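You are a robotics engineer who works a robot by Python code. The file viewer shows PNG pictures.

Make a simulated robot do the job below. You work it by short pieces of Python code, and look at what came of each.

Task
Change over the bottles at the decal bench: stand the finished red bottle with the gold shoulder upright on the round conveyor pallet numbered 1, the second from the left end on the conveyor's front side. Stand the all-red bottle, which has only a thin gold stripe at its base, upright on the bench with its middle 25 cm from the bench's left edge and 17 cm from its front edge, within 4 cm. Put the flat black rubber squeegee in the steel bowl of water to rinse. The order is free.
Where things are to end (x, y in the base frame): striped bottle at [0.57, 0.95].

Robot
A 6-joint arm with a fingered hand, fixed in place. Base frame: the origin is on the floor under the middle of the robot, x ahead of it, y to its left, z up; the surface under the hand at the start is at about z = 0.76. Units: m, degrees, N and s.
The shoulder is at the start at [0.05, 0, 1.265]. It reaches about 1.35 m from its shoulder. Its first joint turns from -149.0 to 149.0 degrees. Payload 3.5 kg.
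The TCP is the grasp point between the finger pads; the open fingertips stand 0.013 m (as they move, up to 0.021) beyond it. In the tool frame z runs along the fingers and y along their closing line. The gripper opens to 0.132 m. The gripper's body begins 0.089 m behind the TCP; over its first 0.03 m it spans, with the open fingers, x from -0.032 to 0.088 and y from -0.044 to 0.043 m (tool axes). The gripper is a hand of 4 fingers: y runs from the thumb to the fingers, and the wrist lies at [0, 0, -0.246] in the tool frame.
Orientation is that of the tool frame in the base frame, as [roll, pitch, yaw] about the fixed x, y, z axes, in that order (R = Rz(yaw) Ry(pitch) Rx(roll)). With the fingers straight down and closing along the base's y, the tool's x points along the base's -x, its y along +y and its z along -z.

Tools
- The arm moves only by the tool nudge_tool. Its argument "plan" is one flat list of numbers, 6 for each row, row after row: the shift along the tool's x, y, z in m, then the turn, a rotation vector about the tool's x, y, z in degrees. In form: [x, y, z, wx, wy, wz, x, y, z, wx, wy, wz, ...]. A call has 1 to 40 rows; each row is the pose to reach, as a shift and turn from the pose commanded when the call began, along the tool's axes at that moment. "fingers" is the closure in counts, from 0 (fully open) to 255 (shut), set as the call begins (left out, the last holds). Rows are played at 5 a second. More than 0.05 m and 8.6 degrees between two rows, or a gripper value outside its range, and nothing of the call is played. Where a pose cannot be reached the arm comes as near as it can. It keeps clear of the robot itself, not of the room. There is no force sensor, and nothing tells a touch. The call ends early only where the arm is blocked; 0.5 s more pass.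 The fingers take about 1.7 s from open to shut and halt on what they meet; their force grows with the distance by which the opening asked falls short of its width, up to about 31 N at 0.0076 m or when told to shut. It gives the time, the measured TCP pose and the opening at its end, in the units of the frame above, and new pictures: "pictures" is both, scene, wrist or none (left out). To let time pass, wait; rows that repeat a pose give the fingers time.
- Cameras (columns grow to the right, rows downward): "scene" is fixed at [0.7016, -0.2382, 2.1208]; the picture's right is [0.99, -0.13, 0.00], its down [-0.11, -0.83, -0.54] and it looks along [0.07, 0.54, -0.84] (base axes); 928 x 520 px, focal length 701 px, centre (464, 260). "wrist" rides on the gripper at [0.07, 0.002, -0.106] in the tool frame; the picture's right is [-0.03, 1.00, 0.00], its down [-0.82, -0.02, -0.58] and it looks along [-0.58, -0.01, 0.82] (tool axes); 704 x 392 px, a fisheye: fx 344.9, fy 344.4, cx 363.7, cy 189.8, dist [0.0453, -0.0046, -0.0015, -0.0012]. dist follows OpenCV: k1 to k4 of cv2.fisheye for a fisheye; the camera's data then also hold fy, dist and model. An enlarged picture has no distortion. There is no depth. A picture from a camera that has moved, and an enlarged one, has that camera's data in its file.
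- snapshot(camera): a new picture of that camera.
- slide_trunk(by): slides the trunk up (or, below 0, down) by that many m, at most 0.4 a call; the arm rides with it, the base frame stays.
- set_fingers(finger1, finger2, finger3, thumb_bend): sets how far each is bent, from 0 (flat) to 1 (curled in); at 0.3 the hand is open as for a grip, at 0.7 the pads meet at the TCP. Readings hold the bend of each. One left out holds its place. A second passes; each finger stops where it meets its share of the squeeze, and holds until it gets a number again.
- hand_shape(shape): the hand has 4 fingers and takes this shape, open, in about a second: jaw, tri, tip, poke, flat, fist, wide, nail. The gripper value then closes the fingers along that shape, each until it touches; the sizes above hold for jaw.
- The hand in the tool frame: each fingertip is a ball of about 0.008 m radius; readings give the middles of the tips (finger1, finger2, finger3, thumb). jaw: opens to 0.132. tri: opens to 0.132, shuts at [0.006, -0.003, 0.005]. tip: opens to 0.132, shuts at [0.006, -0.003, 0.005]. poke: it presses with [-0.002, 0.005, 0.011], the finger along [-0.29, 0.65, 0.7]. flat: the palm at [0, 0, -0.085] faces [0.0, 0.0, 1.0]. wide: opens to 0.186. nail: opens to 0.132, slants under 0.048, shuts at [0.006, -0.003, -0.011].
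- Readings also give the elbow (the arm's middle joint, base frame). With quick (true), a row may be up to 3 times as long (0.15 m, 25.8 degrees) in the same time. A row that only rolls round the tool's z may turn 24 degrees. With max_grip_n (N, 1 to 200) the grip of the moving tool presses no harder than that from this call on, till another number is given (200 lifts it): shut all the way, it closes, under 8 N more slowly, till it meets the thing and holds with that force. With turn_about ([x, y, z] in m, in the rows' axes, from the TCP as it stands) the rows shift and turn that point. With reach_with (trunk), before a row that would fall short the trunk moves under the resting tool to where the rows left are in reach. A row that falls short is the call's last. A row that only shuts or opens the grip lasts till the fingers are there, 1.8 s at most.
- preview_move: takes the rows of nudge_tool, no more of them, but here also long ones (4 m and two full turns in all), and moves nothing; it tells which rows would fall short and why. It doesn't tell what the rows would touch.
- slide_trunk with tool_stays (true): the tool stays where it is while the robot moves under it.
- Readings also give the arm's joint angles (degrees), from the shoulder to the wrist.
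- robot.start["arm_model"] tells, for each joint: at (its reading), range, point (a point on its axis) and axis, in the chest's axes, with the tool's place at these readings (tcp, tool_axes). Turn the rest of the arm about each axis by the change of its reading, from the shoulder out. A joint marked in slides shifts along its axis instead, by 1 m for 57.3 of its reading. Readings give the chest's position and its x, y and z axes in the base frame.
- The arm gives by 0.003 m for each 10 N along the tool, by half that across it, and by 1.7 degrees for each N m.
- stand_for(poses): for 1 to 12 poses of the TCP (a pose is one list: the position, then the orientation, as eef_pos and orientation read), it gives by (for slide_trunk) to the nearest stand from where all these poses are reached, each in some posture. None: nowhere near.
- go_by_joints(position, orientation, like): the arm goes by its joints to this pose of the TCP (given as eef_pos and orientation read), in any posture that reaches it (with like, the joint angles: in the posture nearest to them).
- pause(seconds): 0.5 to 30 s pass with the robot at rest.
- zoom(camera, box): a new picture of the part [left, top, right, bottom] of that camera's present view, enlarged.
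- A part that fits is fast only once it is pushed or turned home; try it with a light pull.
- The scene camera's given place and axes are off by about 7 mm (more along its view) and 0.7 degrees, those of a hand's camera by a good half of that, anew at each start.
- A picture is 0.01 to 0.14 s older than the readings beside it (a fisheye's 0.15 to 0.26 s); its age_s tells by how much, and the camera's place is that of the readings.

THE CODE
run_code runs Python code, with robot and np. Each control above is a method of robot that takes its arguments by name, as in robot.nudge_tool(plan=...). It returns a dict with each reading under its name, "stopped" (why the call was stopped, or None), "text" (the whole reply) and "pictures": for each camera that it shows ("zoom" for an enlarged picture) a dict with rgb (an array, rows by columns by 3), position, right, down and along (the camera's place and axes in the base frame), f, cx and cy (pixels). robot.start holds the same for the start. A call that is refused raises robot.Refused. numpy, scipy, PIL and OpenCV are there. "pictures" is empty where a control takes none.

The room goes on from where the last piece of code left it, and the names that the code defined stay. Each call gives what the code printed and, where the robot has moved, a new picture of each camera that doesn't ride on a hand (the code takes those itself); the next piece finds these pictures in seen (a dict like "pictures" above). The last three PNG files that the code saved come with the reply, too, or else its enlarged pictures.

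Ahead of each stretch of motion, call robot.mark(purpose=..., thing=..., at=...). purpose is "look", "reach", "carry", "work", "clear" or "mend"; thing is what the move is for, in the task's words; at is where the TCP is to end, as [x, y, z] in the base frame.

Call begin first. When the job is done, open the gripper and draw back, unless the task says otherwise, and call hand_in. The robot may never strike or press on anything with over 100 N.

Request:
begin()

```text
The code runs in /workdir/runs/start0.
t: 0.0
eef_pos: [0.7445, 0.6212, 1.0189]
orientation: [179.9, 0.1, -180.0]
grip_width: 0.1322
shape: jaw
bend: [0.3, 0.3, 0.3, 0.3]
fingertips: [[0.0181, 0.075, 0.0048], [-0.0185, 0.0737, 0.0049], [-0.0176, -0.0739, 0.0052], [0.0186, -0.0736, 0.005]]
joint angles: [-41.8, 0.0, 11.7, 14.2, 0.0, -90.0, -48.2]
elbow: [0.6677, 0.5546, 1.2628]
trunk travel left (down, up): [-0.93, 0.04]
chest position: [-0.0006, -0.0009, 1.2657]
chest axes: [[1.0, 0.0, 0.0], [0.0, 1.0, 0.0], [0.0, 0.0, 1.0]]
at 0 s; pictures: scene
```

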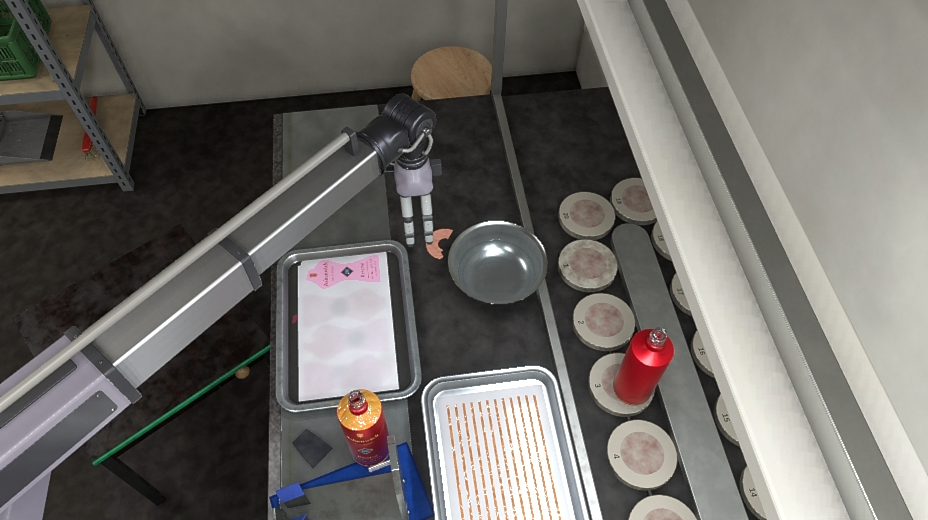

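```python
import json
from PIL import Image
def show(d, depth=0):
    for k,v in d.items():
        if k=='pictures':
            for c,p in v.items(): print(c,{a:(b if a!='rgb' else b.shape) for a,b in p.items()})
        else: print(k,v)
show(robot.start)
r=robot.snapshot(camera='wrist'); show(r)
W0=r['pictures']['wrist']
Image.fromarray(W0['rgb']).resize((1408,784)).save('w0.png')
z=robot.zoom(camera='scene',box=[260,360,460,520]); show(z); Image.fromarray(z['pictures']['zoom']['rgb']).save('z1.png')
z=robot.zoom(camera='scene',box=[520,170,760,440]); Image.fromarray(z['pictures']['zoom']['rgb']).save('z2.png')
```

```text
stopped None
text t: 0.0
eef_pos: [0.7445, 0.6212, 1.0189]
orientation: [179.9, 0.1, -180.0]
grip_width: 0.1322
shape: jaw
bend: [0.3, 0.3, 0.3, 0.3]
fingertips: [[0.0181, 0.075, 0.0048], [-0.0185, 0.0737, 0.0049], [-0.0176, -0.0739, 0.0052], [0.0186, -0.0736, 0.005]]
joint angles: [-41.8, 0.0, 11.7, 14.2, 0.0, -90.0, -48.2]
elbow: [0.6677, 0.5546, 1.2628]
trunk travel left (down, up): [-0.93, 0.04]
chest position: [-0.0006, -0.0009, 1.2657]
chest axes: [[1.0, 0.0, 0.0], [0.0, 1.0, 0.0], [0.0, 0.0, 1.0]]
t 0.0
eef_pos [0.7445, 0.6212, 1.0189]
orientation [179.9, 0.1, -180.0]
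grip_width 0.1322
shape jaw
bend [0.3, 0.3, 0.3, 0.3]
fingertips [[0.0181, 0.075, 0.0048], [-0.0185, 0.0737, 0.0049], [-0.0176, -0.0739, 0.0052], [0.0186, -0.0736, 0.005]]
joint angles [-41.8, 0.0, 11.7, 14.2, 0.0, -90.0, -48.2]
elbow [0.6677, 0.5546, 1.2628]
trunk travel left (down, up) [-0.93, 0.04]
chest position [-0.0006, -0.0009, 1.2657]
chest axes [[1.0, 0.0, 0.0], [0.0, 1.0, 0.0], [0.0, 0.0, 1.0]]
scene {'position': array([ 0.7016, -0.2382,  2.1208]), 'right': array([ 0.9909, -0.1343,  0.    ]), 'down': array([-0.1127, -0.8316, -0.5439]), 'along': array([ 0.0731,  0.539 , -0.8392]), 'f': 701.1, 'cx': 464.0, 'cy': 260.0, 'age_s': 0.093, 'rgb': (520, 928, 3)}
wrist {'position': array([0.674 , 0.6222, 1.1255]), 'right': array([2.590e-02, 9.997e-01, 2.000e-04]), 'down': array([ 0.8148, -0.0212,  0.5793]), 'along': array([ 0.5791, -0.0148, -0.8151]), 'f': 344.9, 'cx': 363.7, 'cy': 189.8, 'fy': 344.4, 'dist': array([ 0.0453, -0.0046, -0.0015, -0.0012]), 'model': 'fisheye', 'age_s': 0.162, 'rgb': (392, 704, 3)}
arm_model {'at': [-41.82, 0.0, 11.68, 14.18, -0.01, -90.0, -48.18], 'range': [[-147.0, 147.0], [0.0, 0.0], [0.0, 18.0], [0.0, 18.0], [-164.0, 164.0], [-115.0, 115.0], [-172.0, 172.0]], 'point': [[0.05, 0.0, -0.11], [0.05, 0.0, 0.0], [0.4702, 0.376, 0.0], [0.6695, 0.5543, 0.0], [0.6695, 0.5543, 0.0], [0.744, 0.621, 0.0], [0.744, 0.621, -0.065]], 'axis': [[0.0, 0.0, -1.0], [0.0, 0.0, 0.0], [0.7452, 0.6668, 0.0], [0.7452, 0.6668, 0.0], [0.7452, 0.6668, 0.0], [0.6668, -0.7452, 0.0001], [0.0, -0.0001, -1.0]], 'slides': [False, False, True, True, False, False, False], 'tcp': [0.744, 0.621, -0.2464], 'tool_axes': [[-1.0, 0.0, 0.0], [0.0, 1.0, -0.0001], [0.0, -0.0001, -1.0]]}
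stopped None
text taken
taken 
wrist {'position': array([0.674 , 0.6222, 1.1255]), 'right': array([2.590e-02, 9.997e-01, 2.000e-04]), 'down': array([ 0.8148, -0.0212,  0.5793]), 'along': array([ 0.5791, -0.0148, -0.8151]), 'f': 344.9, 'cx': 363.7, 'cy': 189.8, 'fy': 344.4, 'dist': array([ 0.0453, -0.0046, -0.0015, -0.0012]), 'model': 'fisheye', 'age_s': 0.162, 'rgb': (392, 704, 3)}
stopped None
text 3.25 times; it has an f, cx and cy of its own
3.25 times; it has an f, cx and cy of its own 
zoom {'position': array([ 0.7016, -0.2382,  2.1208]), 'right': array([ 0.9909, -0.1343,  0.    ]), 'down': array([-0.1127, -0.8316, -0.5439]), 'along': array([ 0.0731,  0.539 , -0.8392]), 'f': 2278.6, 'cx': 802.0, 'cy': -325.0, 'age_s': 0.093, 'rgb': (520, 928, 3)}
at 0 s; pictures: w0.png, z1.png, z2.png
```

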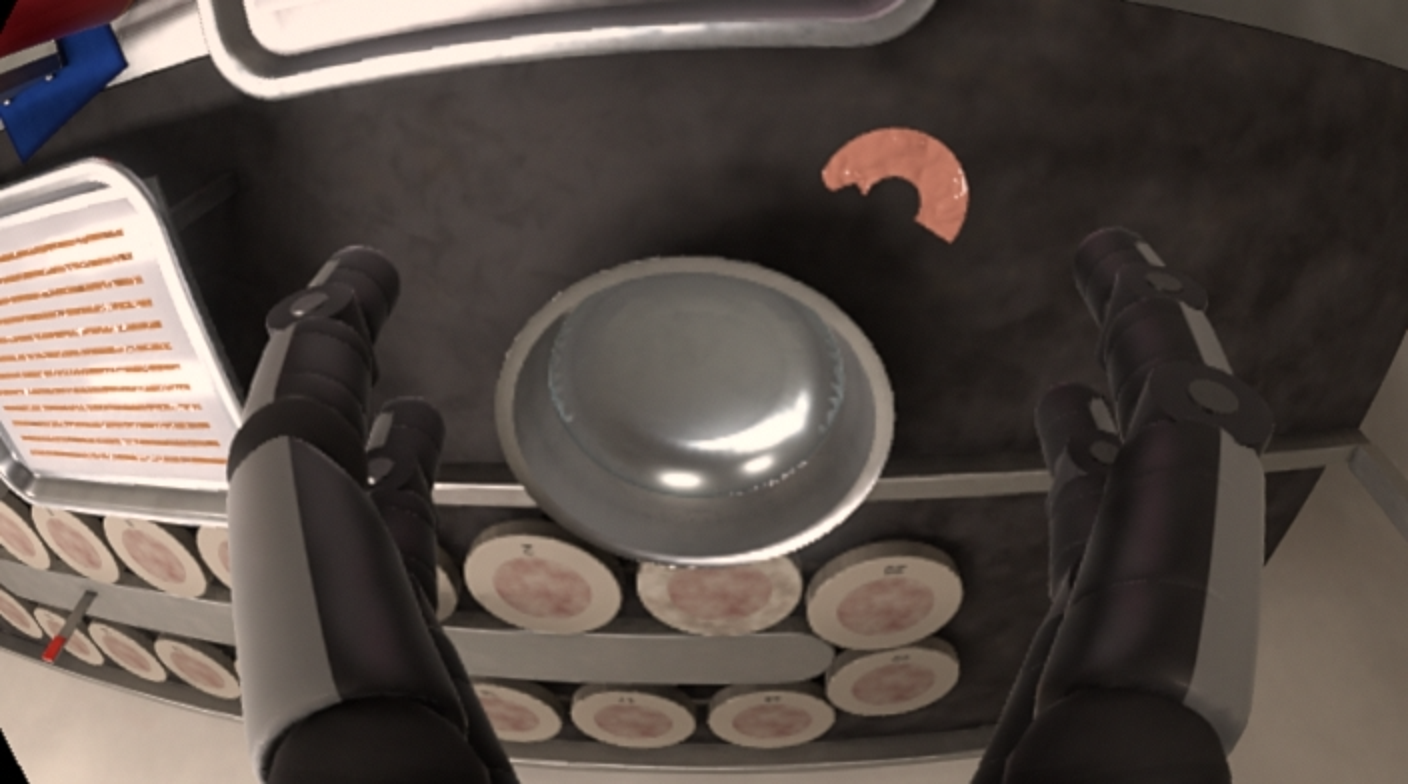

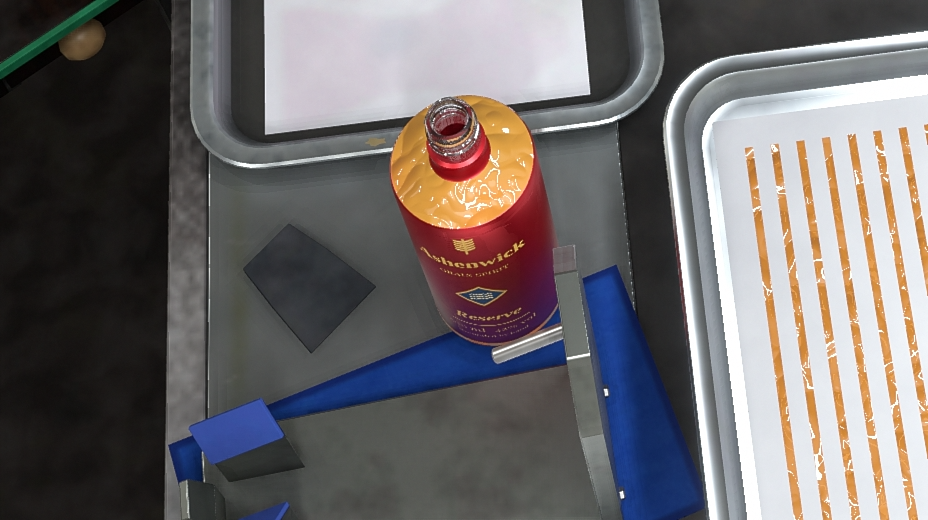

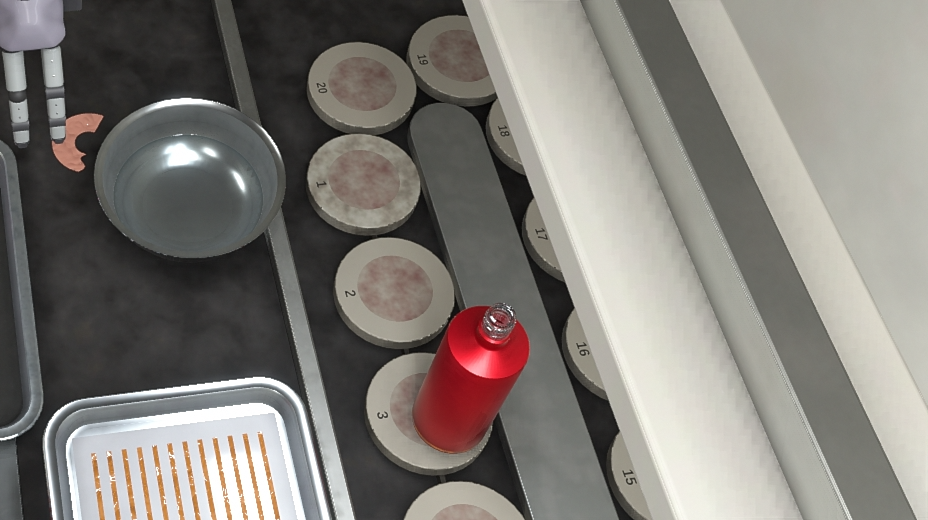

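```python
from scipy.spatial.transform import Rotation as Rot
import cv2
S0=robot.start['pictures']['scene']
def ray(c,u,v):
    if c.get('model')=='fisheye':
        K=np.array([[c['f'],0,c['cx']],[0,c['fy'],c['cy']],[0,0,1]])
        x,y=cv2.fisheye.undistortPoints(np.array([[[u,v]]],float),K,np.array(c['dist'],float))[0,0]
    else:
        x=(u-c['cx'])/c['f']; y=(v-c['cy'])/c.get('fy',c['f'])
    d=x*np.array(c['right'])+y*np.array(c['down'])+np.array(c['along'])
    return d/np.linalg.norm(d)
def atz(c,u,v,z):
    d=ray(c,u,v); p=np.array(c['position']); return p+d*(z-p[2])/d[2]
def proj(c,P):
    P=np.atleast_2d(P)-np.array(c['position'])
    X=np.stack([P@c['right'],P@c['down'],P@c['along']],1)
    if c.get('model')=='fisheye':
        r=np.hypot(X[:,0],X[:,1]); th=np.arctan2(r,X[:,2]); k=c['dist']
        td=th*(1+k[0]*th**2+k[1]*th**4+k[2]*th**6+k[3]*th**8)
        return np.stack([c['f']*td*X[:,0]/r+c['cx'],c['fy']*td*X[:,1]/r+c['cy']],1)
    return np.stack([c['f']*X[:,0]/X[:,2]+c['cx'],c.get('fy',c['f'])*X[:,1]/X[:,2]+c['cy']],1)
def tri(obs):
    A=np.zeros((3,3));b=np.zeros(3)
    for c,u,v in obs:
        d=ray(c,u,v);M=np.eye(3)-np.outer(d,d);A+=M;b+=M@np.array(c['position'])
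    p=np.linalg.solve(A,b)
    return p,[float(np.linalg.norm(np.cross(p-np.array(c['position']),ray(c,u,v)))) for c,u,v in obs]
np.set_printoptions(precision=4,suppress=True)
def zoom(cam,box,name):
    z=robot.zoom(camera=cam,box=box)['pictures']['zoom']; Image.fromarray(z['rgb']).save(name); return z
for n,(u,v) in dict(benchFL=(274,114),benchBL=(500,96),benchF=(268,510),sq=(312,447),goldbase=(371,450),p1=(588,265),p2=(603,321),p3=(622,385),bowl=(497,263),decal=(440,243)).items():
    print(n,atz(S0,u,v,0.76))
print(proj(S0,[[0.57,0.95,0.76]]))
print('p20',tri([(S0,586.5,214),(W0,885/2,601/2)]))
print('p2',tri([(S0,603.5,320),(W0,543/2,584/2)]))
print('decal tip',tri([(S0,452,229.5),(W0,951/2,241/2)]))
Z1=zoom('scene',[290,380,440,480],'z1.png')
Z2=zoom('scene',[560,315,720,425],'z2.png')
Z3=zoom('scene',[260,80,580,260],'z3.png')
```

```text
benchFL [0.3792 1.165  0.76  ]
benchBL [0.989  1.1506 0.76  ]
benchF [0.3801 0.1306 0.76  ]
sq [0.4641 0.2406 0.76  ]
goldbase [0.579 0.219 0.76 ]
p1 [1.1012 0.5839 0.76  ]
p2 [1.1003 0.4372 0.76  ]
p3 [1.1032 0.2858 0.76  ]
bowl [0.8944 0.6174 0.76  ]
decal [0.7706 0.6906 0.76  ]
[[349.321  167.8002]]
p20 (array([1.1299, 0.7272, 0.7849]), [0.014856817173144883, 0.01485681717314473])
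p2 (array([1.111 , 0.448 , 0.7729]), [0.017131523041635382, 0.017131523041635534])
decal tip (array([0.8135, 0.7294, 0.7789]), [0.017820401898149815, 0.017820401898149946])
at 0 s; pictures: z1.png, z2.png, z3.png
```

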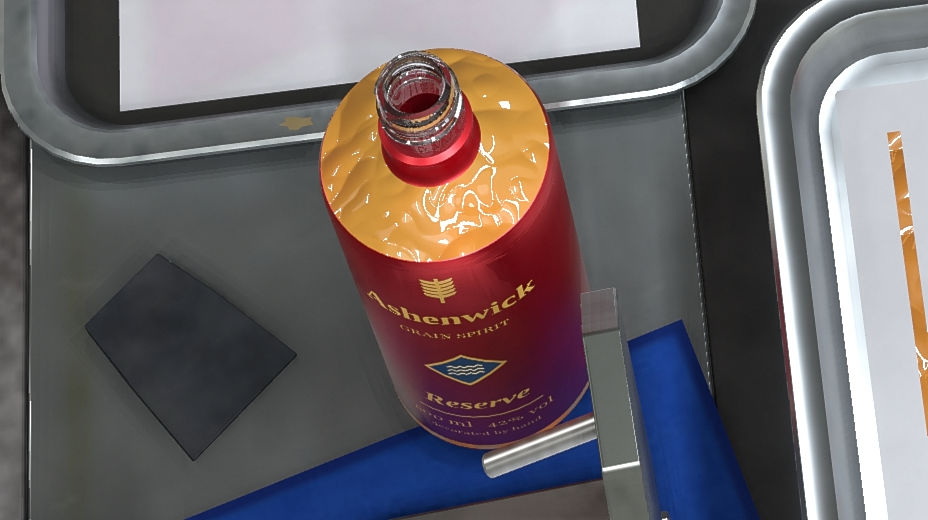

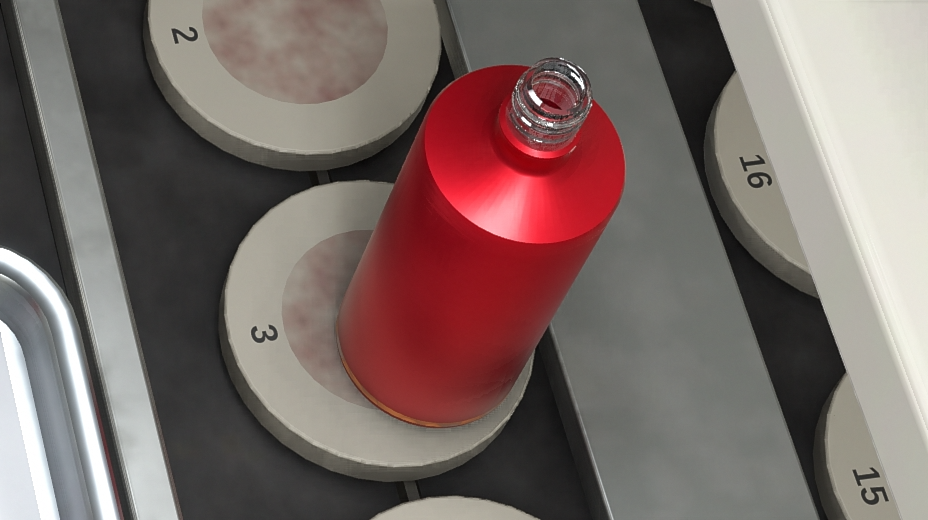

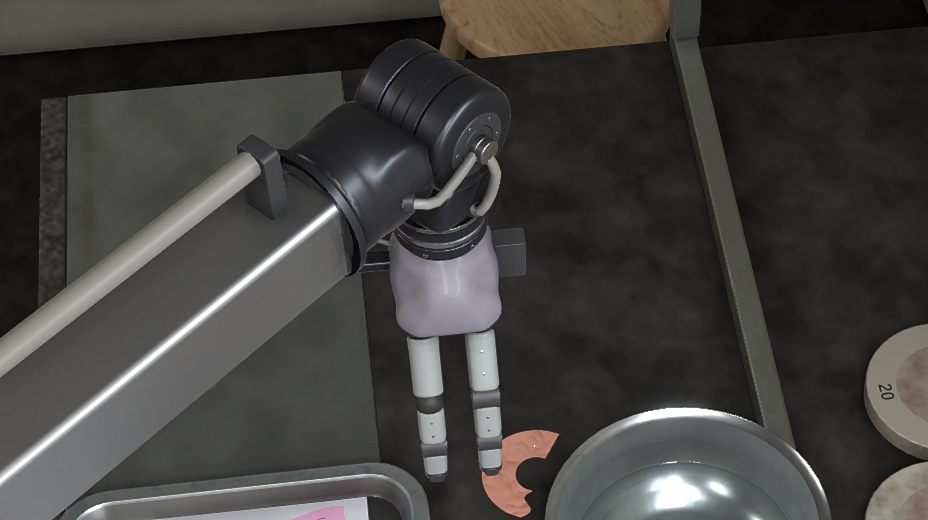

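```python
def Rof(r): return Rot.from_euler('xyz',r['orientation'],degrees=True).as_matrix()
st=robot.start
tips=np.array(st['eef_pos'])+np.array(st['fingertips'])@Rof(st).T
print(tips); print(proj(S0,tips)); print(proj(W0,tips)*2)
Z4=zoom('scene',[370,170,480,260],'z1.png')
print(proj(Z4,tips))
def overlay(c,pts,name,scale=1,r=4):
    im=cv2.resize(c['rgb'].copy(),None,fx=scale,fy=scale,interpolation=cv2.INTER_CUBIC)
    for p in proj(c,pts):
        if np.all(np.isfinite(p)) and np.abs(p).max()<1e4: cv2.circle(im,(int(round(p[0]*scale)),int(round(p[1]*scale))),r,(0,255,0),1)
    Image.fromarray(im).save(name)
overlay(Z4,tips,'z1.png')
overlay(W0,tips,'w0.png',2)
Z5=zoom('wrist',[200,50,520,380],'z2.png')
print({k:v for k,v in Z5.items() if k!='rgb'})
```

```text
[[0.7264 0.6962 1.0142]
 [0.763  0.6949 1.0142]
 [0.7621 0.5473 1.0136]
 [0.7259 0.5476 1.0137]]
[[414.6686 172.9957]
 [432.528  171.6415]
 [440.4736 230.1142]
 [421.8388 232.0011]]
[[1116.1553  259.293 ]
 [1067.4125  408.9637]
 [ 401.111   417.9953]
 [ 352.7945  273.0381]]
[[404.2674  17.2959]
 [507.4571   9.4714]
 [553.3661 347.3223]
 [445.6958 358.2245]]
{'position': array([0.674 , 0.6222, 1.1255]), 'right': array([0.0259, 0.9997, 0.0002]), 'down': array([ 0.8148, -0.0212,  0.5793]), 'along': array([ 0.5791, -0.0148, -0.8151]), 'f': 632.1, 'cx': 361.2, 'cy': 289.6, 'age_s': 0.162}
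at 0 s; pictures: z1.png, w0.png, z2.png
```

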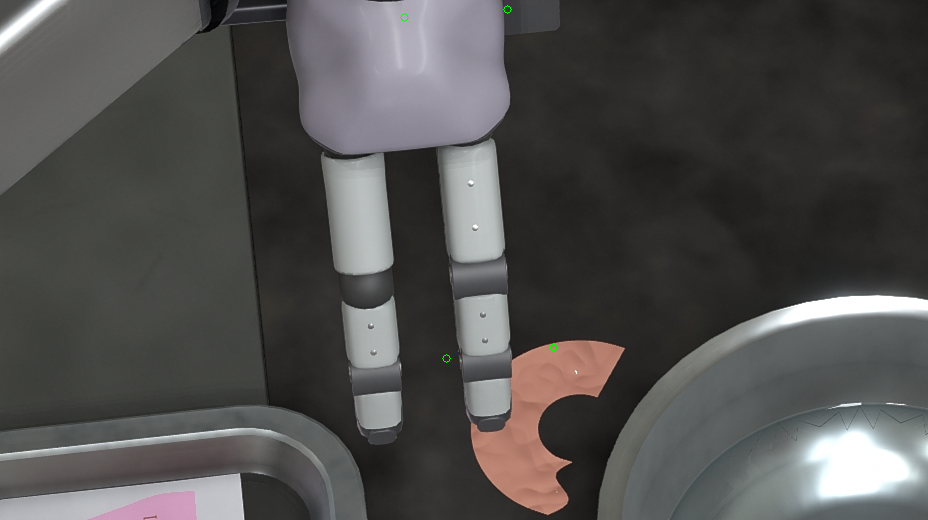

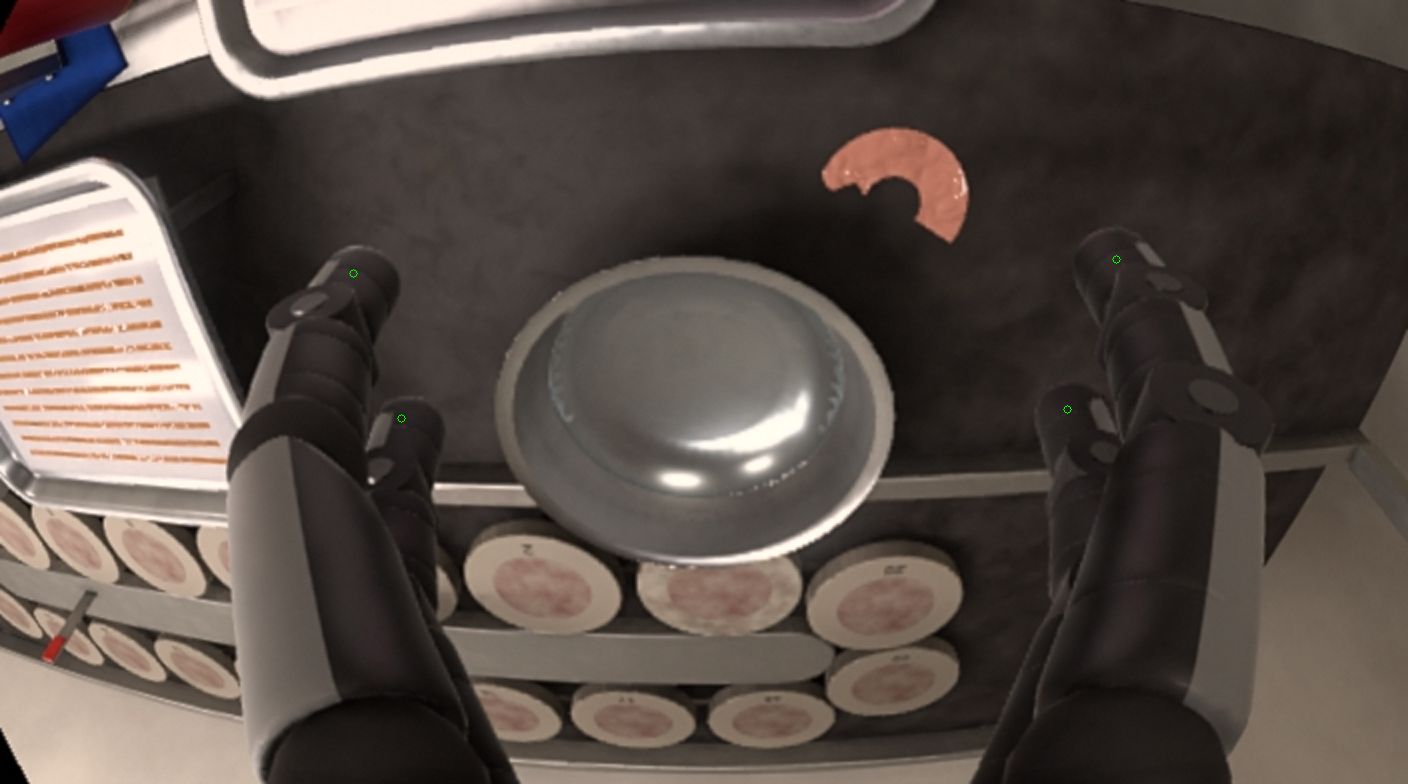

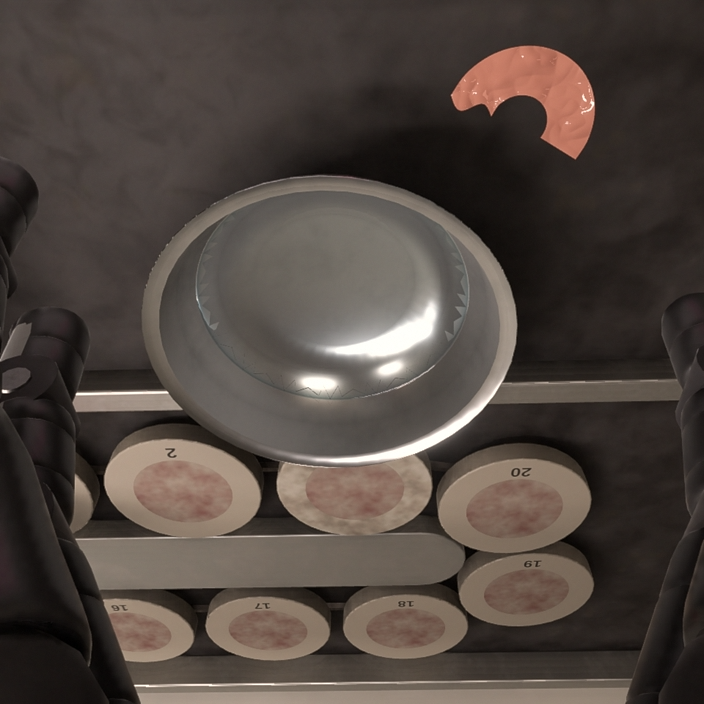

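```python
Za=zoom('scene',[460,0,780,180],'z1.png')
Zb=zoom('scene',[680,340,928,520],'z2.png')
Zc=zoom('wrist',[0,0,200,300],'z3.png')
```

```text
at 0 s; pictures: z1.png, z2.png, z3.png
```

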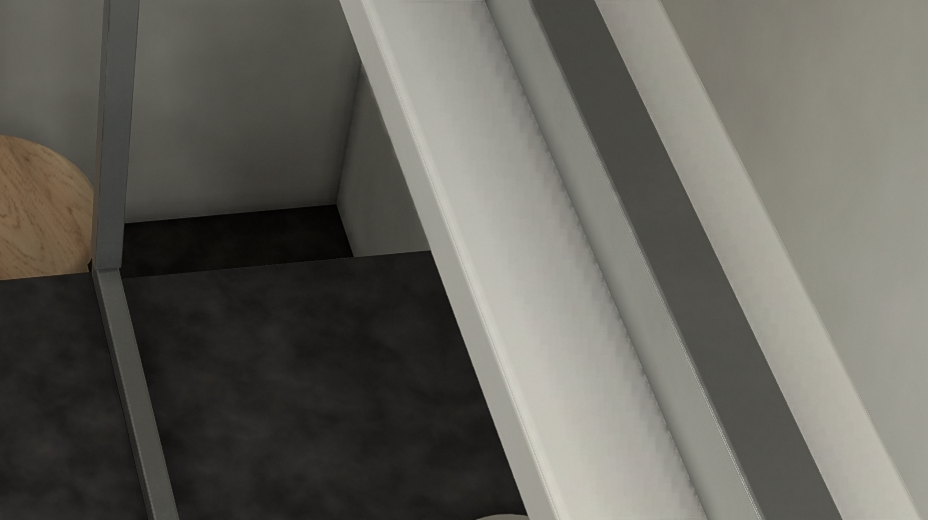

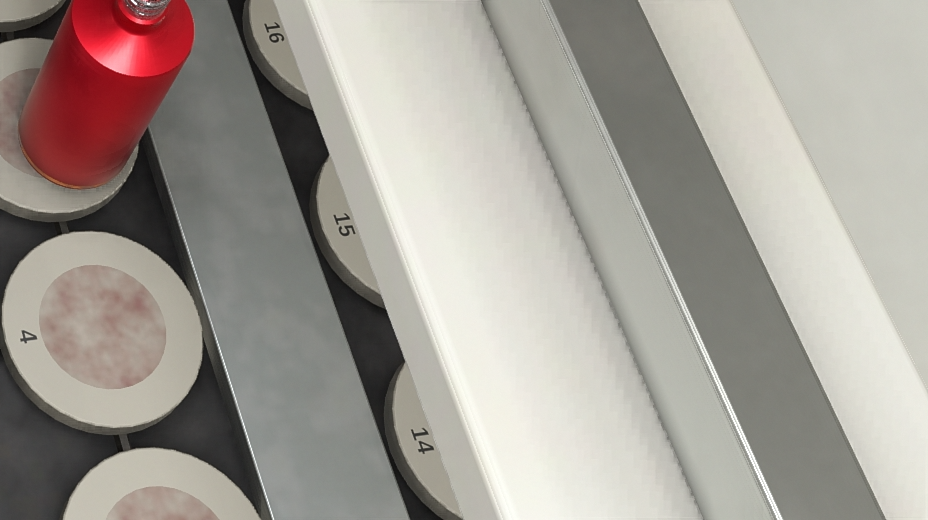

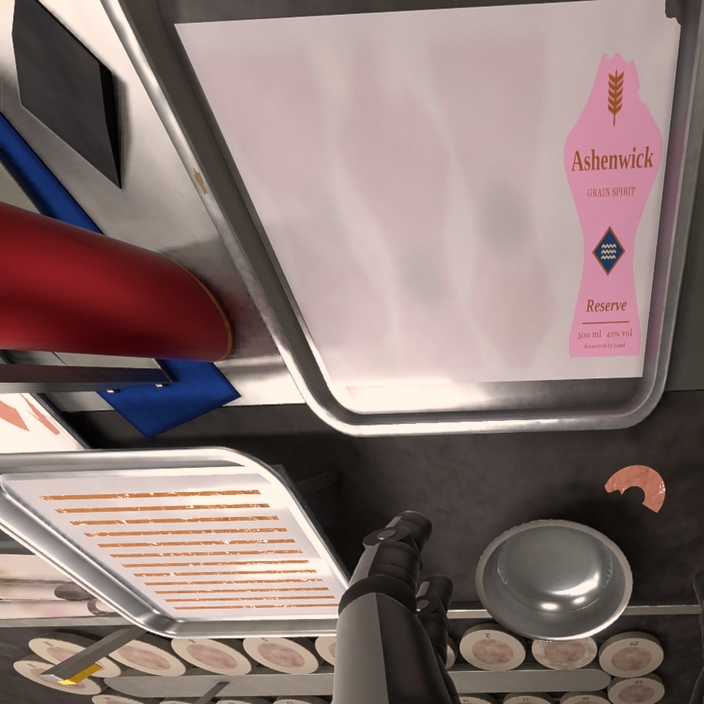

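```python
Zd=zoom('scene',[400,360,560,450],'z1.png')
Ze=zoom('scene',[520,170,700,350],'z2.png')
Zf=zoom('scene',[255,420,435,520],'z3.png')
```

```text
at 0 s; pictures: z1.png, z2.png, z3.png
```

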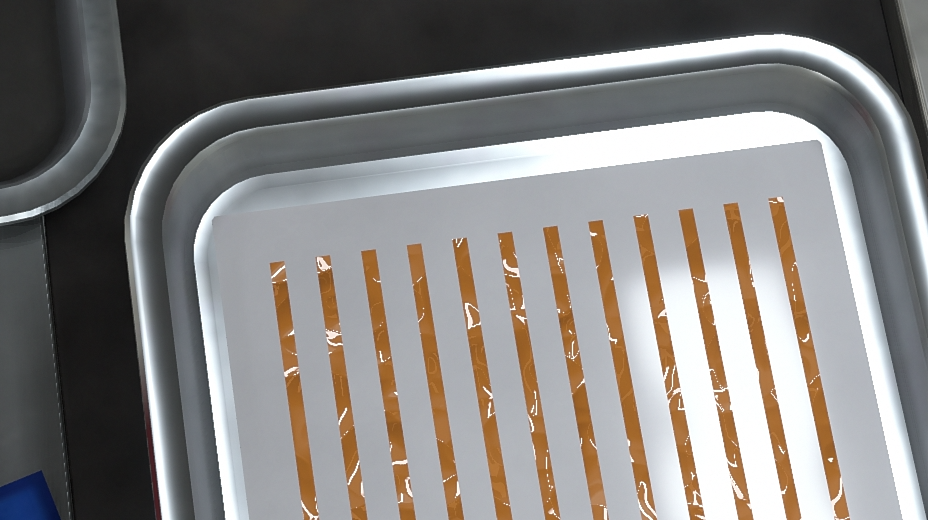

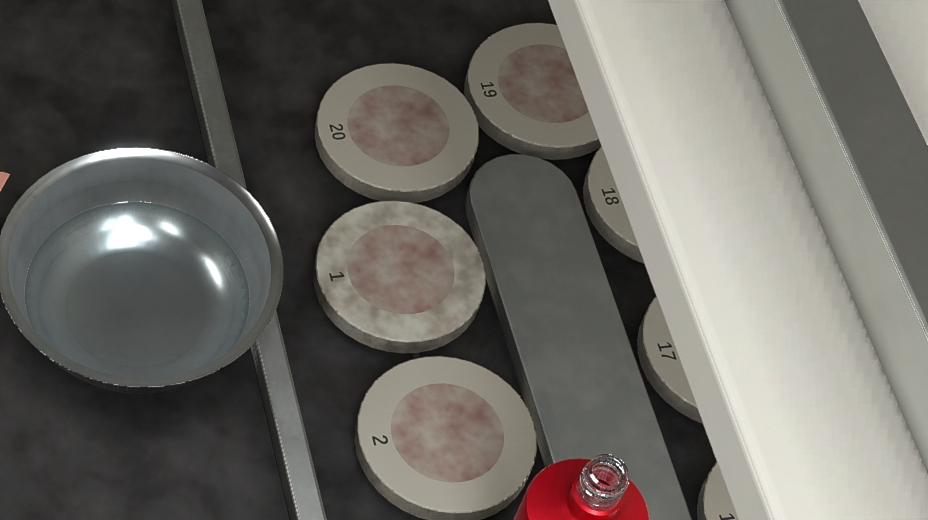

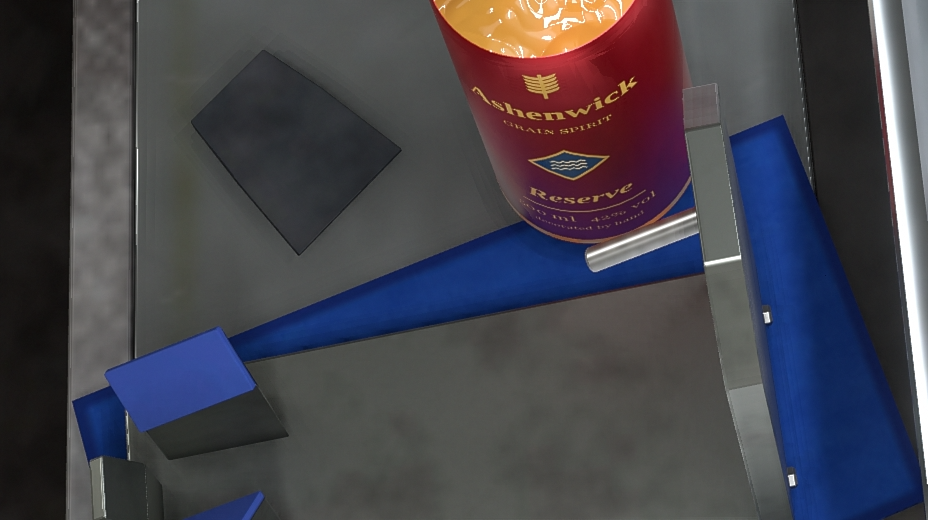

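```python
print({k:v for k,v in Zc.items() if k!='rgb'})
Zg=zoom('wrist',[0,0,90,90],'z1.png'); print({k:v for k,v in Zg.items() if k!='rgb'})
Zh=zoom('wrist',[0,60,140,260],'z2.png'); print({k:v for k,v in Zh.items() if k!='rgb'})
Zi=zoom('scene',[280,235,440,325],'z3.png')
```

```text
{'position': array([0.674 , 0.6222, 1.1255]), 'right': array([0.0259, 0.9997, 0.0002]), 'down': array([ 0.8148, -0.0212,  0.5793]), 'along': array([ 0.5791, -0.0148, -0.8151]), 'f': 264.6, 'cx': 567.2, 'cy': 567.2, 'age_s': 0.162}
{'position': array([0.674 , 0.6222, 1.1255]), 'right': array([0.0259, 0.9997, 0.0002]), 'down': array([ 0.8148, -0.0212,  0.5793]), 'along': array([ 0.5791, -0.0148, -0.8151]), 'f': 396.5, 'cx': 850.2, 'cy': 850.2, 'age_s': 0.162}
{'position': array([0.674 , 0.6222, 1.1255]), 'right': array([0.0259, 0.9997, 0.0002]), 'down': array([ 0.8148, -0.0212,  0.5793]), 'along': array([ 0.5791, -0.0148, -0.8151]), 'f': 705.3, 'cx': 1227.6, 'cy': 459.0, 'age_s': 0.162}
at 0 s; pictures: z1.png, z2.png, z3.png
```

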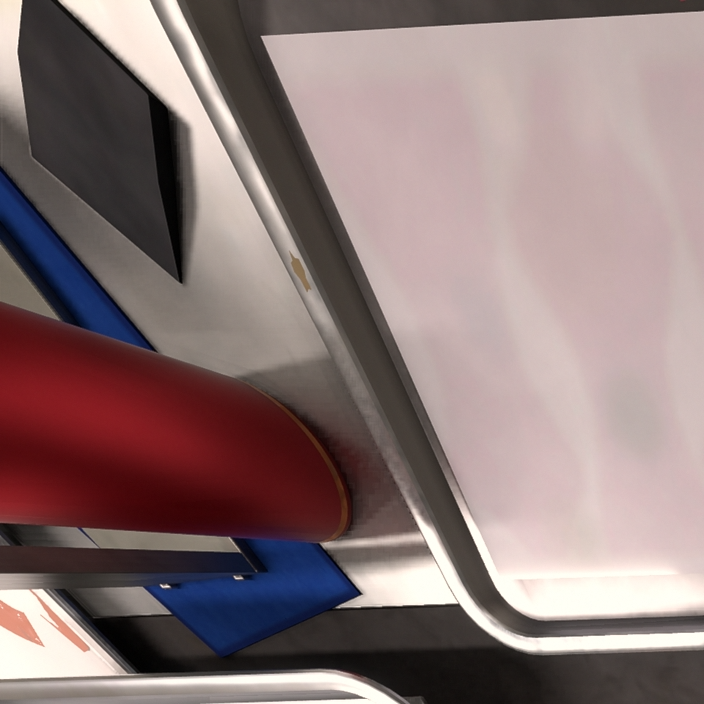

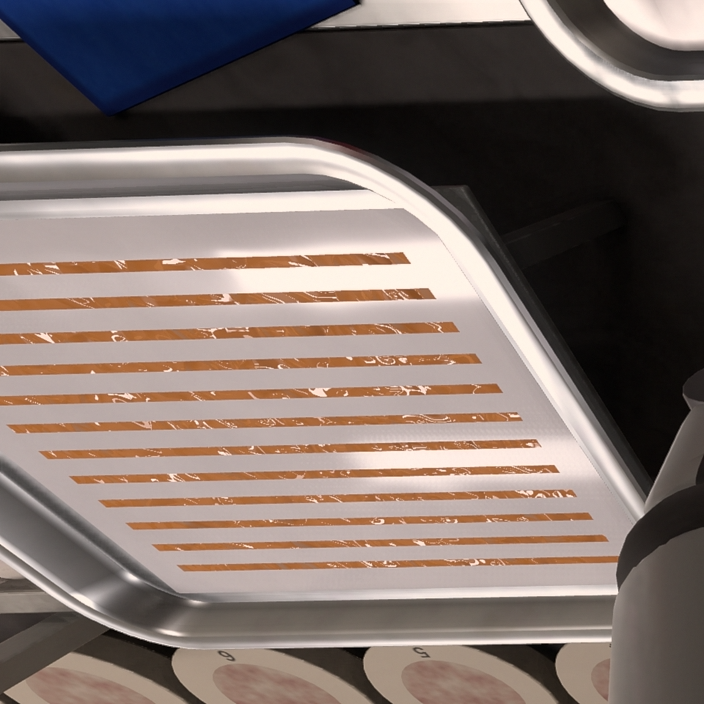

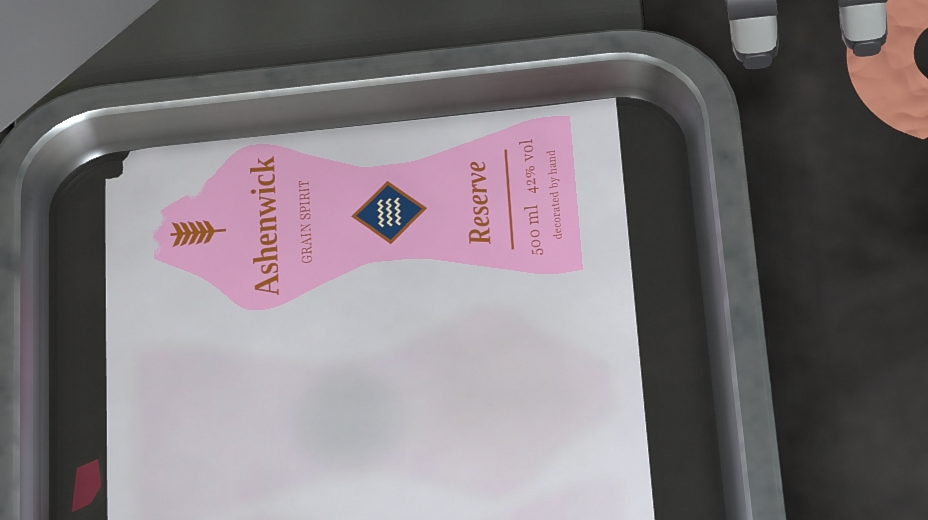

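```python
from scipy.optimize import least_squares
# each observation: (kind, picture, u, v); corrections are in the camera's own axes
def corr(c,par):
    A=np.stack([c['right'],c['down'],c['along']],1)
    U,_,Vt=np.linalg.svd(A);A=U@Vt
    A2=A@Rot.from_rotvec(par[3:6]).as_matrix()
    d=dict(c); d['position']=np.array(c['position'])+A@par[:3]; d['right'],d['down'],d['along']=A2[:,0],A2[:,1],A2[:,2]
    return d
F={
'dec1':[('s',Z4,624,348),('w',Z5,577,159)],
'dec2':[('s',Z4,598,397),('w',Z5,541,138)],
'dec3':[('s',Z4,572,462),('w',Z5,491,116)],
'dec4':[('s',Z4,548,514),('w',Z5,451,95)],
'n20':[('s',Ze,337,131),('w',Z5,521,471)],
'n2':[('s',Ze,380,440),('w',Z5,171,453)],
'n19':[('s',Ze,489,89),('w',Z5,532,563)],
'n18':[('s',Ze,611,196),('w',Z5,406,604)],
'n17':[('s',Ze,667,351),('w',Z5,262,606)],
'c20':[('s',Ze,398.5,125.5),('w',Z5,514,509)],
'c2':[('s',Ze,447.5,432.5),('w',Z5,183,492)],
'str1':[('s',Zd,277,262.5),('w',Zh,408,258)],
'str6':[('s',Zd,505,233),('w',Zh,521,417)],
'str11':[('s',Zd,730.5,204),('w',Zh,606,538)],
'blue1':[('s',Zf,783,116),('w',Zg,361,594)],
'blue2':[('s',Zf,922,502),('w',Zg,223,656)],
'paper':[('s',Z1,120,110.5),('w',Zg,261,36)],
'spot':[('s',Z1,297,123),('w',Zg,300,270)],
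'diam':[('s',Zi,389,212),('w',Zc,608.5,250.5)],
'pinkA':[('s',Zi,569,116),('w',Zc,639,356)],
'pinkB':[('s',Zi,583,269),('w',Zc,569,357)],
'sqA':[('s',Zf,401,149),('w',Zg,181,282)],
'sqB':[('s',Zf,299,254),('w',Zg,32,156)],
'sqC':[('s',Zf,264,50),('w',Zg,149,92)],
'bolt1':[('s',Zf,767,316),('w',Zg,239,578)],
'bolt2':[('s',Zf,791,479),('w',Zg,165,586)],
}
known=[('s',Z4,489,414,tips[2],2.0),('s',Z4,380,426,tips[3],2.0)]
knownW=[('w',W0,1113/2,262/2,tips[0],4),('w',W0,1070/2,412/2,tips[1],4),('w',W0,407/2,427/2,tips[2],4),('w',W0,361/2,279/2,tips[3],4)]
zprior={'dec1':(0.761,0.005)}
def bundle(F,known,zprior={},verbose=True):
    names=list(F)
    P0=np.array([tri([(c,u,v) for _,c,u,v in F[n]])[0] for n in names])
    def res(x,split=False):
        par={'s':x[:6],'w':x[6:12]};P=x[12:].reshape(-1,3);out=[];per={}
        for n,p in zip(names,P):
            e=[]
            for k,c,u,v in F[n]:
                sig=max(1.0,c['f']*(0.0004 if k=='s' else 0.002))
                e+=list((proj(corr(c,par[k]),p)[0]-[u,v])/sig)
            per[n]=e;out+=e
            if n in zprior: out.append((p[2]-zprior[n][0])/zprior[n][1])
        for i,(k,c,u,v,p,s) in enumerate(known):
            if k=='s': s=s*c['f']/1400
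            e=list((proj(corr(c,par[k]),p)[0]-[u,v])/s);out+=e;per['k%d'%i]=e
        out+=list(x[:3]/[0.007,0.007,0.012])+list(x[3:6]/np.radians(0.7))+list(x[6:9]/0.004)+list(x[9:12]/np.radians(0.4))
        return per if split else np.array(out)
    s=least_squares(res,np.r_[np.zeros(12),P0.ravel()],loss='soft_l1')
    per=res(s.x,True);P=dict(zip(names,s.x[12:].reshape(-1,3)))
    if verbose:
        print('scene',s.x[:3],np.degrees(s.x[3:6]),'wrist',s.x[6:9],np.degrees(s.x[9:12]))
        for n in per: print(n,P.get(n),np.round(per[n],1))
    return {'s':s.x[:6],'w':s.x[6:12]},P
PAR,PT=bundle(F,known+knownW,zprior)
```

```text
scene [ 0.0049 -0.0034  0.0032] [ 0.7938  0.7381 -0.0349] wrist [-0.0002 -0.0012 -0.0021] [-0.0306 -0.1594  0.2494]
dec1 [0.8351 0.7495 0.7635] [ 0.4 -0.3 -0.3 -0.6]
dec2 [0.821  0.7256 0.7642] [ 0.1 -0.1 -0.1 -0.1]
dec3 [0.8062 0.6943 0.7649] [ 0. -0. -0. -0.]
dec4 [0.7933 0.6703 0.7648] [-0.2  0.2  0.1  0.3]
n20 [1.1087 0.7435 0.7818] [-0.1  0.3  0.3  0.2]
n2 [1.0764 0.4537 0.7819] [-0.   0.   0.   0.1]
n19 [1.2459 0.7697 0.7823] [-0.   0.2  0.3  0.2]
n18 [1.3154 0.6483 0.783 ] [ 0.  -0.1 -0.1 -0.1]
n17 [1.3148 0.4995 0.7831] [-0.  0.  0.  0.]
c20 [1.1612 0.7431 0.7812] [ 0. -0. -0. -0.]
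c2 [1.1285 0.4534 0.7811] [-0.1  0.2  0.2  0.2]
str1 [0.7626 0.2804 0.8407] [-0.2  0.1  0.   0.2]
str6 [0.8397 0.2803 0.841 ] [-0.  0.  0.  0.]
str11 [0.9164 0.2798 0.8417] [-0.2  0.2  0.2  0.4]
blue1 [0.6764 0.2469 0.7648] [-0.1  0.   0.   0.1]
blue2 [0.7131 0.098  0.7617] [ 1.  -0.1 -0.1 -3.2]
paper [0.4666 0.361  0.7653] [ 0.8  0.2  0.1 -0.3]
spot [0.5365 0.3392 0.7825] [-0.8 -0.1 -0.1  0.4]
diam [0.579  0.6622 0.7674] [-0.3 -0.1 -0.1  0.2]
pinkA [0.6535 0.6992 0.7665] [ 0.6 -0.  -0.  -0.9]
pinkB [0.6531 0.6247 0.7683] [-0.2  0.   0.   0.3]
sqA [0.5308 0.2544 0.7636] [-0. -0. -0.  0.]
sqB [0.4915 0.2191 0.764 ] [ 0.2  0.   0.  -0.1]
sqC [0.48   0.2992 0.7689] [-1.2 -0.2 -0.2  0.5]
bolt1 [0.6636 0.17   0.7703] [ 0.3 -0.  -0.  -0.3]
bolt2 [0.6666 0.1104 0.7704] [ 0.3 -0.  -0.  -0.3]
k0 None [-0.5 -0.1]
k1 None [-0.3 -0.3]
k2 None [0.1 0.4]
k3 None [-0.5  0. ]
k4 None [ 0.2 -0.4]
k5 None [-0.1  0.4]
at 0 s; pictures: none, as the robot has not moved
```

```python
def cs(c): return corr(c,PAR['s'])
def cw(c): return corr(c,PAR['w'])
def circ(cx,cy,z,r,n=60):
    a=np.linspace(0,2*np.pi,n,endpoint=False);return np.stack([cx+r*np.cos(a),cy+r*np.sin(a),np.full(n,z)],1)
def cres(c,pts,cx,cy,z,r): return [np.hypot(*(atz(c,u,v,z)[:2]-[cx,cy]))-r for u,v in pts]
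# gold bottle
gb=[(420,424),(450,441),(490,448),(530,441),(565,420),(588,390)]
gs=[(321,160),(335,215),(375,251),(425,262),(480,251),(530,208),(551,140),(535,92),(490,58),(350,88)]
gl=[(376,92),(385,116),(415,128),(447,113),(458,86),(445,60),(415,52),(388,64)]
gbw=[(270,395),(310,432),(340,470),(351,505),(345,535)]
def f(x): return np.array(cres(cs(Z1),gb,x[0],x[1],0.764,x[2])+cres(cs(Z1),gs,x[0],x[1],x[3],x[2])+cres(cs(Z1),gl,x[0],x[1],x[4],x[5])+cres(cw(Zg),gbw,x[0],x[1],0.764,x[2]))
s=least_squares(f,[0.6,0.25,0.04,0.92,0.98,0.015]);print('gold',s.x,np.round(s.fun*1000,1));G=s.x
rb=[(338,335),(347,372),(375,404),(410,423),(445,427),(480,418)]
rs=[(425,145),(437,190),(475,228),(530,243),(590,232),(620,200),(624,165),(600,108),(500,66),(450,87)]
rl=[(517,92),(527,114),(555,123),(583,112),(592,90),(580,66),(555,58),(528,68)]
def f(x): return np.array(cres(cs(Z2),rb,x[0],x[1],0.782,x[2])+cres(cs(Z2),rs,x[0],x[1],x[3],x[2])+cres(cs(Z2),rl,x[0],x[1],x[4],x[5]))
s=least_squares(f,[1.15,0.3,0.04,0.94,1.0,0.015]);print('red',s.x,np.round(s.fun*1000,1));RB=s.x
print('pallet1',atz(cs(Ze),401,269,0.782),'edge',atz(cs(Ze),317,269,0.782))
bs=[(0,268),(60,166),(140,148),(230,175),(283,270),(240,357),(140,387),(50,355)]
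bw=[(142,312),(190,222),(325,175),(460,222),(517,325),(470,418),(335,467),(200,418)]
def f(x): return np.array(cres(cs(Ze),bs,*x)+cres(cw(Z5),bw,*x))
s=least_squares(f,[0.9,0.6,0.83,0.1]);print('bowl',s.x,np.round(s.fun*1000,1));BW=s.x
for n,(c,u,v) in dict(FL=(Z3,41,99),FL2=(Z3,67,96),Lmid=(Z3,343,71),BL=(Z3,668,42),F=(Zf,72,300),F2=(Zf,135,300)).items(): print(n,atz(cs(c),u,v,0.762))
for n,(u,v) in dict(A=(401,149),B=(299,254),C=(264,50),D=(191,122)).items(): print(n,atz(cs(Zf),u,v,0.765),atz(cs(Zf),u,v,0.772))
# jig upright
print('jig top',[atz(cs(Zf),700,86,z) for z in (0.8,0.85,0.9,0.95,1.0)])
overlay(cs(Z1),np.r_[circ(G[0],G[1],0.764,G[2]),circ(G[0],G[1],G[3],G[2]),circ(G[0],G[1],G[4],G[5],20)],'z1.png',r=1)
overlay(cs(Z2),np.r_[circ(RB[0],RB[1],0.782,RB[2]),circ(RB[0],RB[1],RB[3],RB[2]),circ(RB[0],RB[1],RB[4],RB[5],20)],'z2.png',r=1)
# overhead bar
for u,v in [(533,0),(596,0),(765,520),(842,520),(341,0),(528,520)]:
    c=cs(Za);d=ray(c,u,v);p=c['position'];print((u,v),[ (p+d*(x-p[0])/d[0]).round(3) for x in (0.95,1.03)])
print('post',atz(cs(Za),95,270,0.78),atz(cs(Za),121,270,0.78))
```

```text
gold [0.6054 0.2453 0.0381 0.9622 1.016  0.0131] [ 0.4 -0.6 -0.9 -0.3  0.5  0.9  0.2  0.4  0.2 -0.3 -0.1 -0.4  0.1  0.
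 -1.   0.4  0.2  0.2  0.1 -0.2 -0.2 -0.3 -0.2  0.3  0.3 -1.5  0.6  0.1
  1.1]
red [1.145  0.2913 0.0387 0.9629 1.015  0.0141] [-0.8 -0.1 -0.3  0.2  0.3  0.7 -0.6  0.4  0.6 -0.8  0.2  0.8 -0.1  0.1
  0.1 -0.5  0.7  1.6 -0.6 -1.9 -0.5  1.1  0.2 -0.6]
pallet1 [1.1288 0.6021 0.782 ] edge [1.0626 0.611  0.782 ]
bowl [0.9153 0.5973 0.8408 0.1087] [-1.7  0.7  0.3  1.4 -0.8  0.4  0.2 -1.4  1.6  1.   1.4 -0.7 -0.1 -1.5
  1.3 -2.2]
FL [0.4078 1.1977 0.762 ]
FL2 [0.4318 1.1985 0.762 ]
Lmid [0.6893 1.1981 0.762 ]
BL [1.0003 1.1971 0.762 ]
F [0.407  0.2141 0.762 ]
F2 [0.4302 0.2109 0.762 ]
A [0.531  0.2539 0.765 ] [0.5319 0.2514 0.772 ]
B [0.4916 0.2188 0.765 ] [0.4927 0.2165 0.772 ]
C [0.48   0.3005 0.765 ] [0.4812 0.2977 0.772 ]
D [0.4519 0.2755 0.765 ] [0.4532 0.2729 0.772 ]
jig top [array([0.6475, 0.2502, 0.8   ]), array([0.6497, 0.2318, 0.85  ]), array([0.652 , 0.2135, 0.9   ]), array([0.6543, 0.1951, 0.95  ]), array([0.6565, 0.1768, 1.    ])]
(533, 0) [array([0.95 , 0.285, 1.725]), array([1.03 , 0.456, 1.594])]
(596, 0) [array([0.95 , 0.244, 1.754]), array([1.03 , 0.402, 1.634])]
(765, 520) [array([0.95 , 0.073, 1.723]), array([1.03 , 0.174, 1.592])]
(842, 520) [array([0.95 , 0.047, 1.753]), array([1.03 , 0.14 , 1.632])]
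(341, 0) [array([0.95 , 0.465, 1.595]), array([1.03 , 0.696, 1.422])]
(528, 520) [array([0.95 , 0.185, 1.591]), array([1.03 , 0.323, 1.417])]
post [1.0016 1.1817 0.78  ] [1.026  1.1785 0.78  ]
at 0 s; pictures: z1.png, z2.png
```

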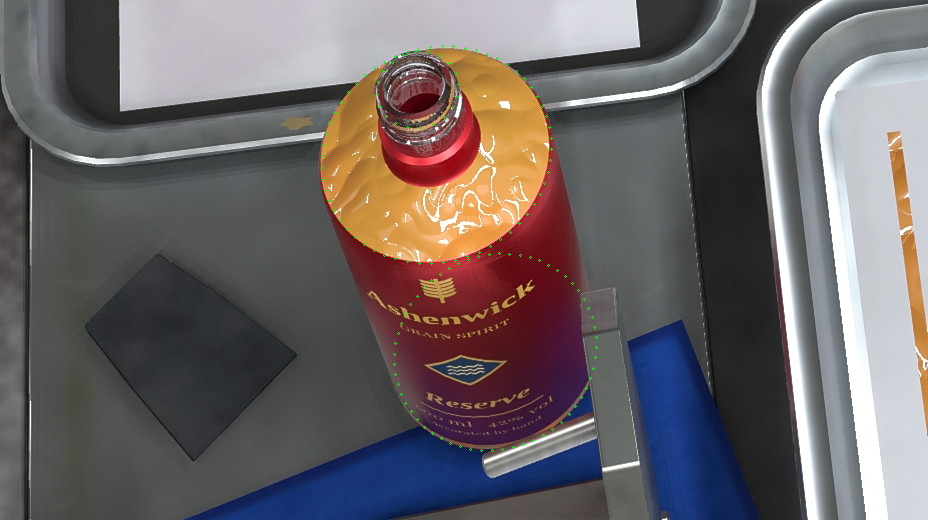

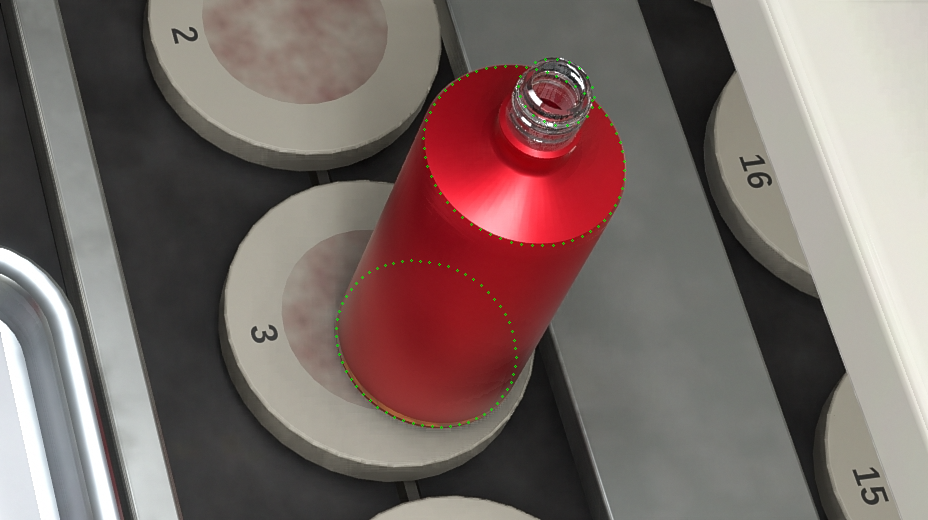

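```python
def Rg(psi,theta):
    # fingers tilted theta from straight down toward heading psi; camera on the near/under side
    R0=np.diag([-1.,1.,-1.])
    return Rot.from_euler('z',psi,degrees=True).as_matrix()@Rot.from_euler('y',-theta,degrees=True).as_matrix()@R0
print(Rg(0,45))
CP=np.array(st['eef_pos']);CR=Rof(st)
def rows(poses,P=None,R=None):
    P=CP if P is None else P;R=CR if R is None else R
    out=[]
    for p,r in poses: out+=list(R.T@(np.array(p)-P))+list(Rot.from_matrix(R.T@r).as_rotvec(degrees=True))
    return [float(x) for x in out]
for name,ps in dict(down=[(CP+[0,0,-0.02],CR),(CP+[0,0,-0.05],CR),(CP+[0,0,-0.1],CR),(CP+[0,0,-0.2],CR)],
   gold=[([0.56,0.33,1.0],Rg(-50,45)),([0.605,0.245,0.925],Rg(-50,45))],
   pal=[([1.129,0.602,1.05],Rg(29,45)),([1.129,0.602,0.945],Rg(29,45))]).items():
    try: print(name,robot.preview_move(plan=rows(ps))['text'])
    except Exception as e: print(name,'ERR',e)
def eul(R): return [float(a) for a in Rot.from_matrix(R).as_euler('xyz',degrees=True)]
print(robot.stand_for(poses=[[0.605,0.245,0.925]+eul(Rg(-50,45))])['text'])
# squeegee thickness
print(tri([(cs(Zf),264,50),(cw(Zg),149,92)]), atz(cw(Zg),172,110,0.7635), atz(cw(Zg),149,92,0.7635),[atz(cw(Zg),149,92,z) for z in (0.77,0.773,0.776)])
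```

```text
[[-0.7071  0.      0.7071]
 [ 0.      1.      0.    ]
 [-0.7071  0.     -0.7071]]
down would fall short: row 1, 2, 3, 4 (row 1: the arm can't take that pose from this posture; short by 0.02 m and 0.0 degrees; the last pose is in reach with the trunk moved by -0.2 m; with reach_with the robot looks for a place from which the rows are in reach)
fingertips at the last pose, as now bent (base frame): [[0.726, 0.695, 0.814], [0.762, 0.695, 0.814], [0.762, 0.547, 0.814], [0.726, 0.547, 0.814]]
gold would fall short: row 1, 2 (row 1: the arm can't take that pose from this posture; short by 0.313 m and 60.0 degrees; no clear posture reaches the last pose from here; with reach_with the robot looks for a place from which the rows are in reach)
fingertips at the last pose, as now bent (base frame): [[0.655, 0.299, 0.91], [0.671, 0.28, 0.935], [0.558, 0.185, 0.935], [0.542, 0.204, 0.91]]
pal would fall short: row 1, 2 (row 1: the arm can't take that pose from this posture; short by 0.362 m and 49.0 degrees; no clear posture reaches the last pose from here; with reach_with the robot looks for a place from which the rows are in reach)
fingertips at the last pose, as now bent (base frame): [[1.084, 0.662, 0.928], [1.107, 0.674, 0.954], [1.179, 0.545, 0.954], [1.156, 0.532, 0.928]]
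by: None
(array([0.4802, 0.2992, 0.7687]), [0.00040985607862165774, 0.00040985607862169835]) [0.4817 0.3008 0.7635] [0.477  0.2945 0.7635] [array([0.4805, 0.3004, 0.77  ]), array([0.4821, 0.3031, 0.773 ]), array([0.4837, 0.3058, 0.776 ])]
at 0 s; pictures: scene
```

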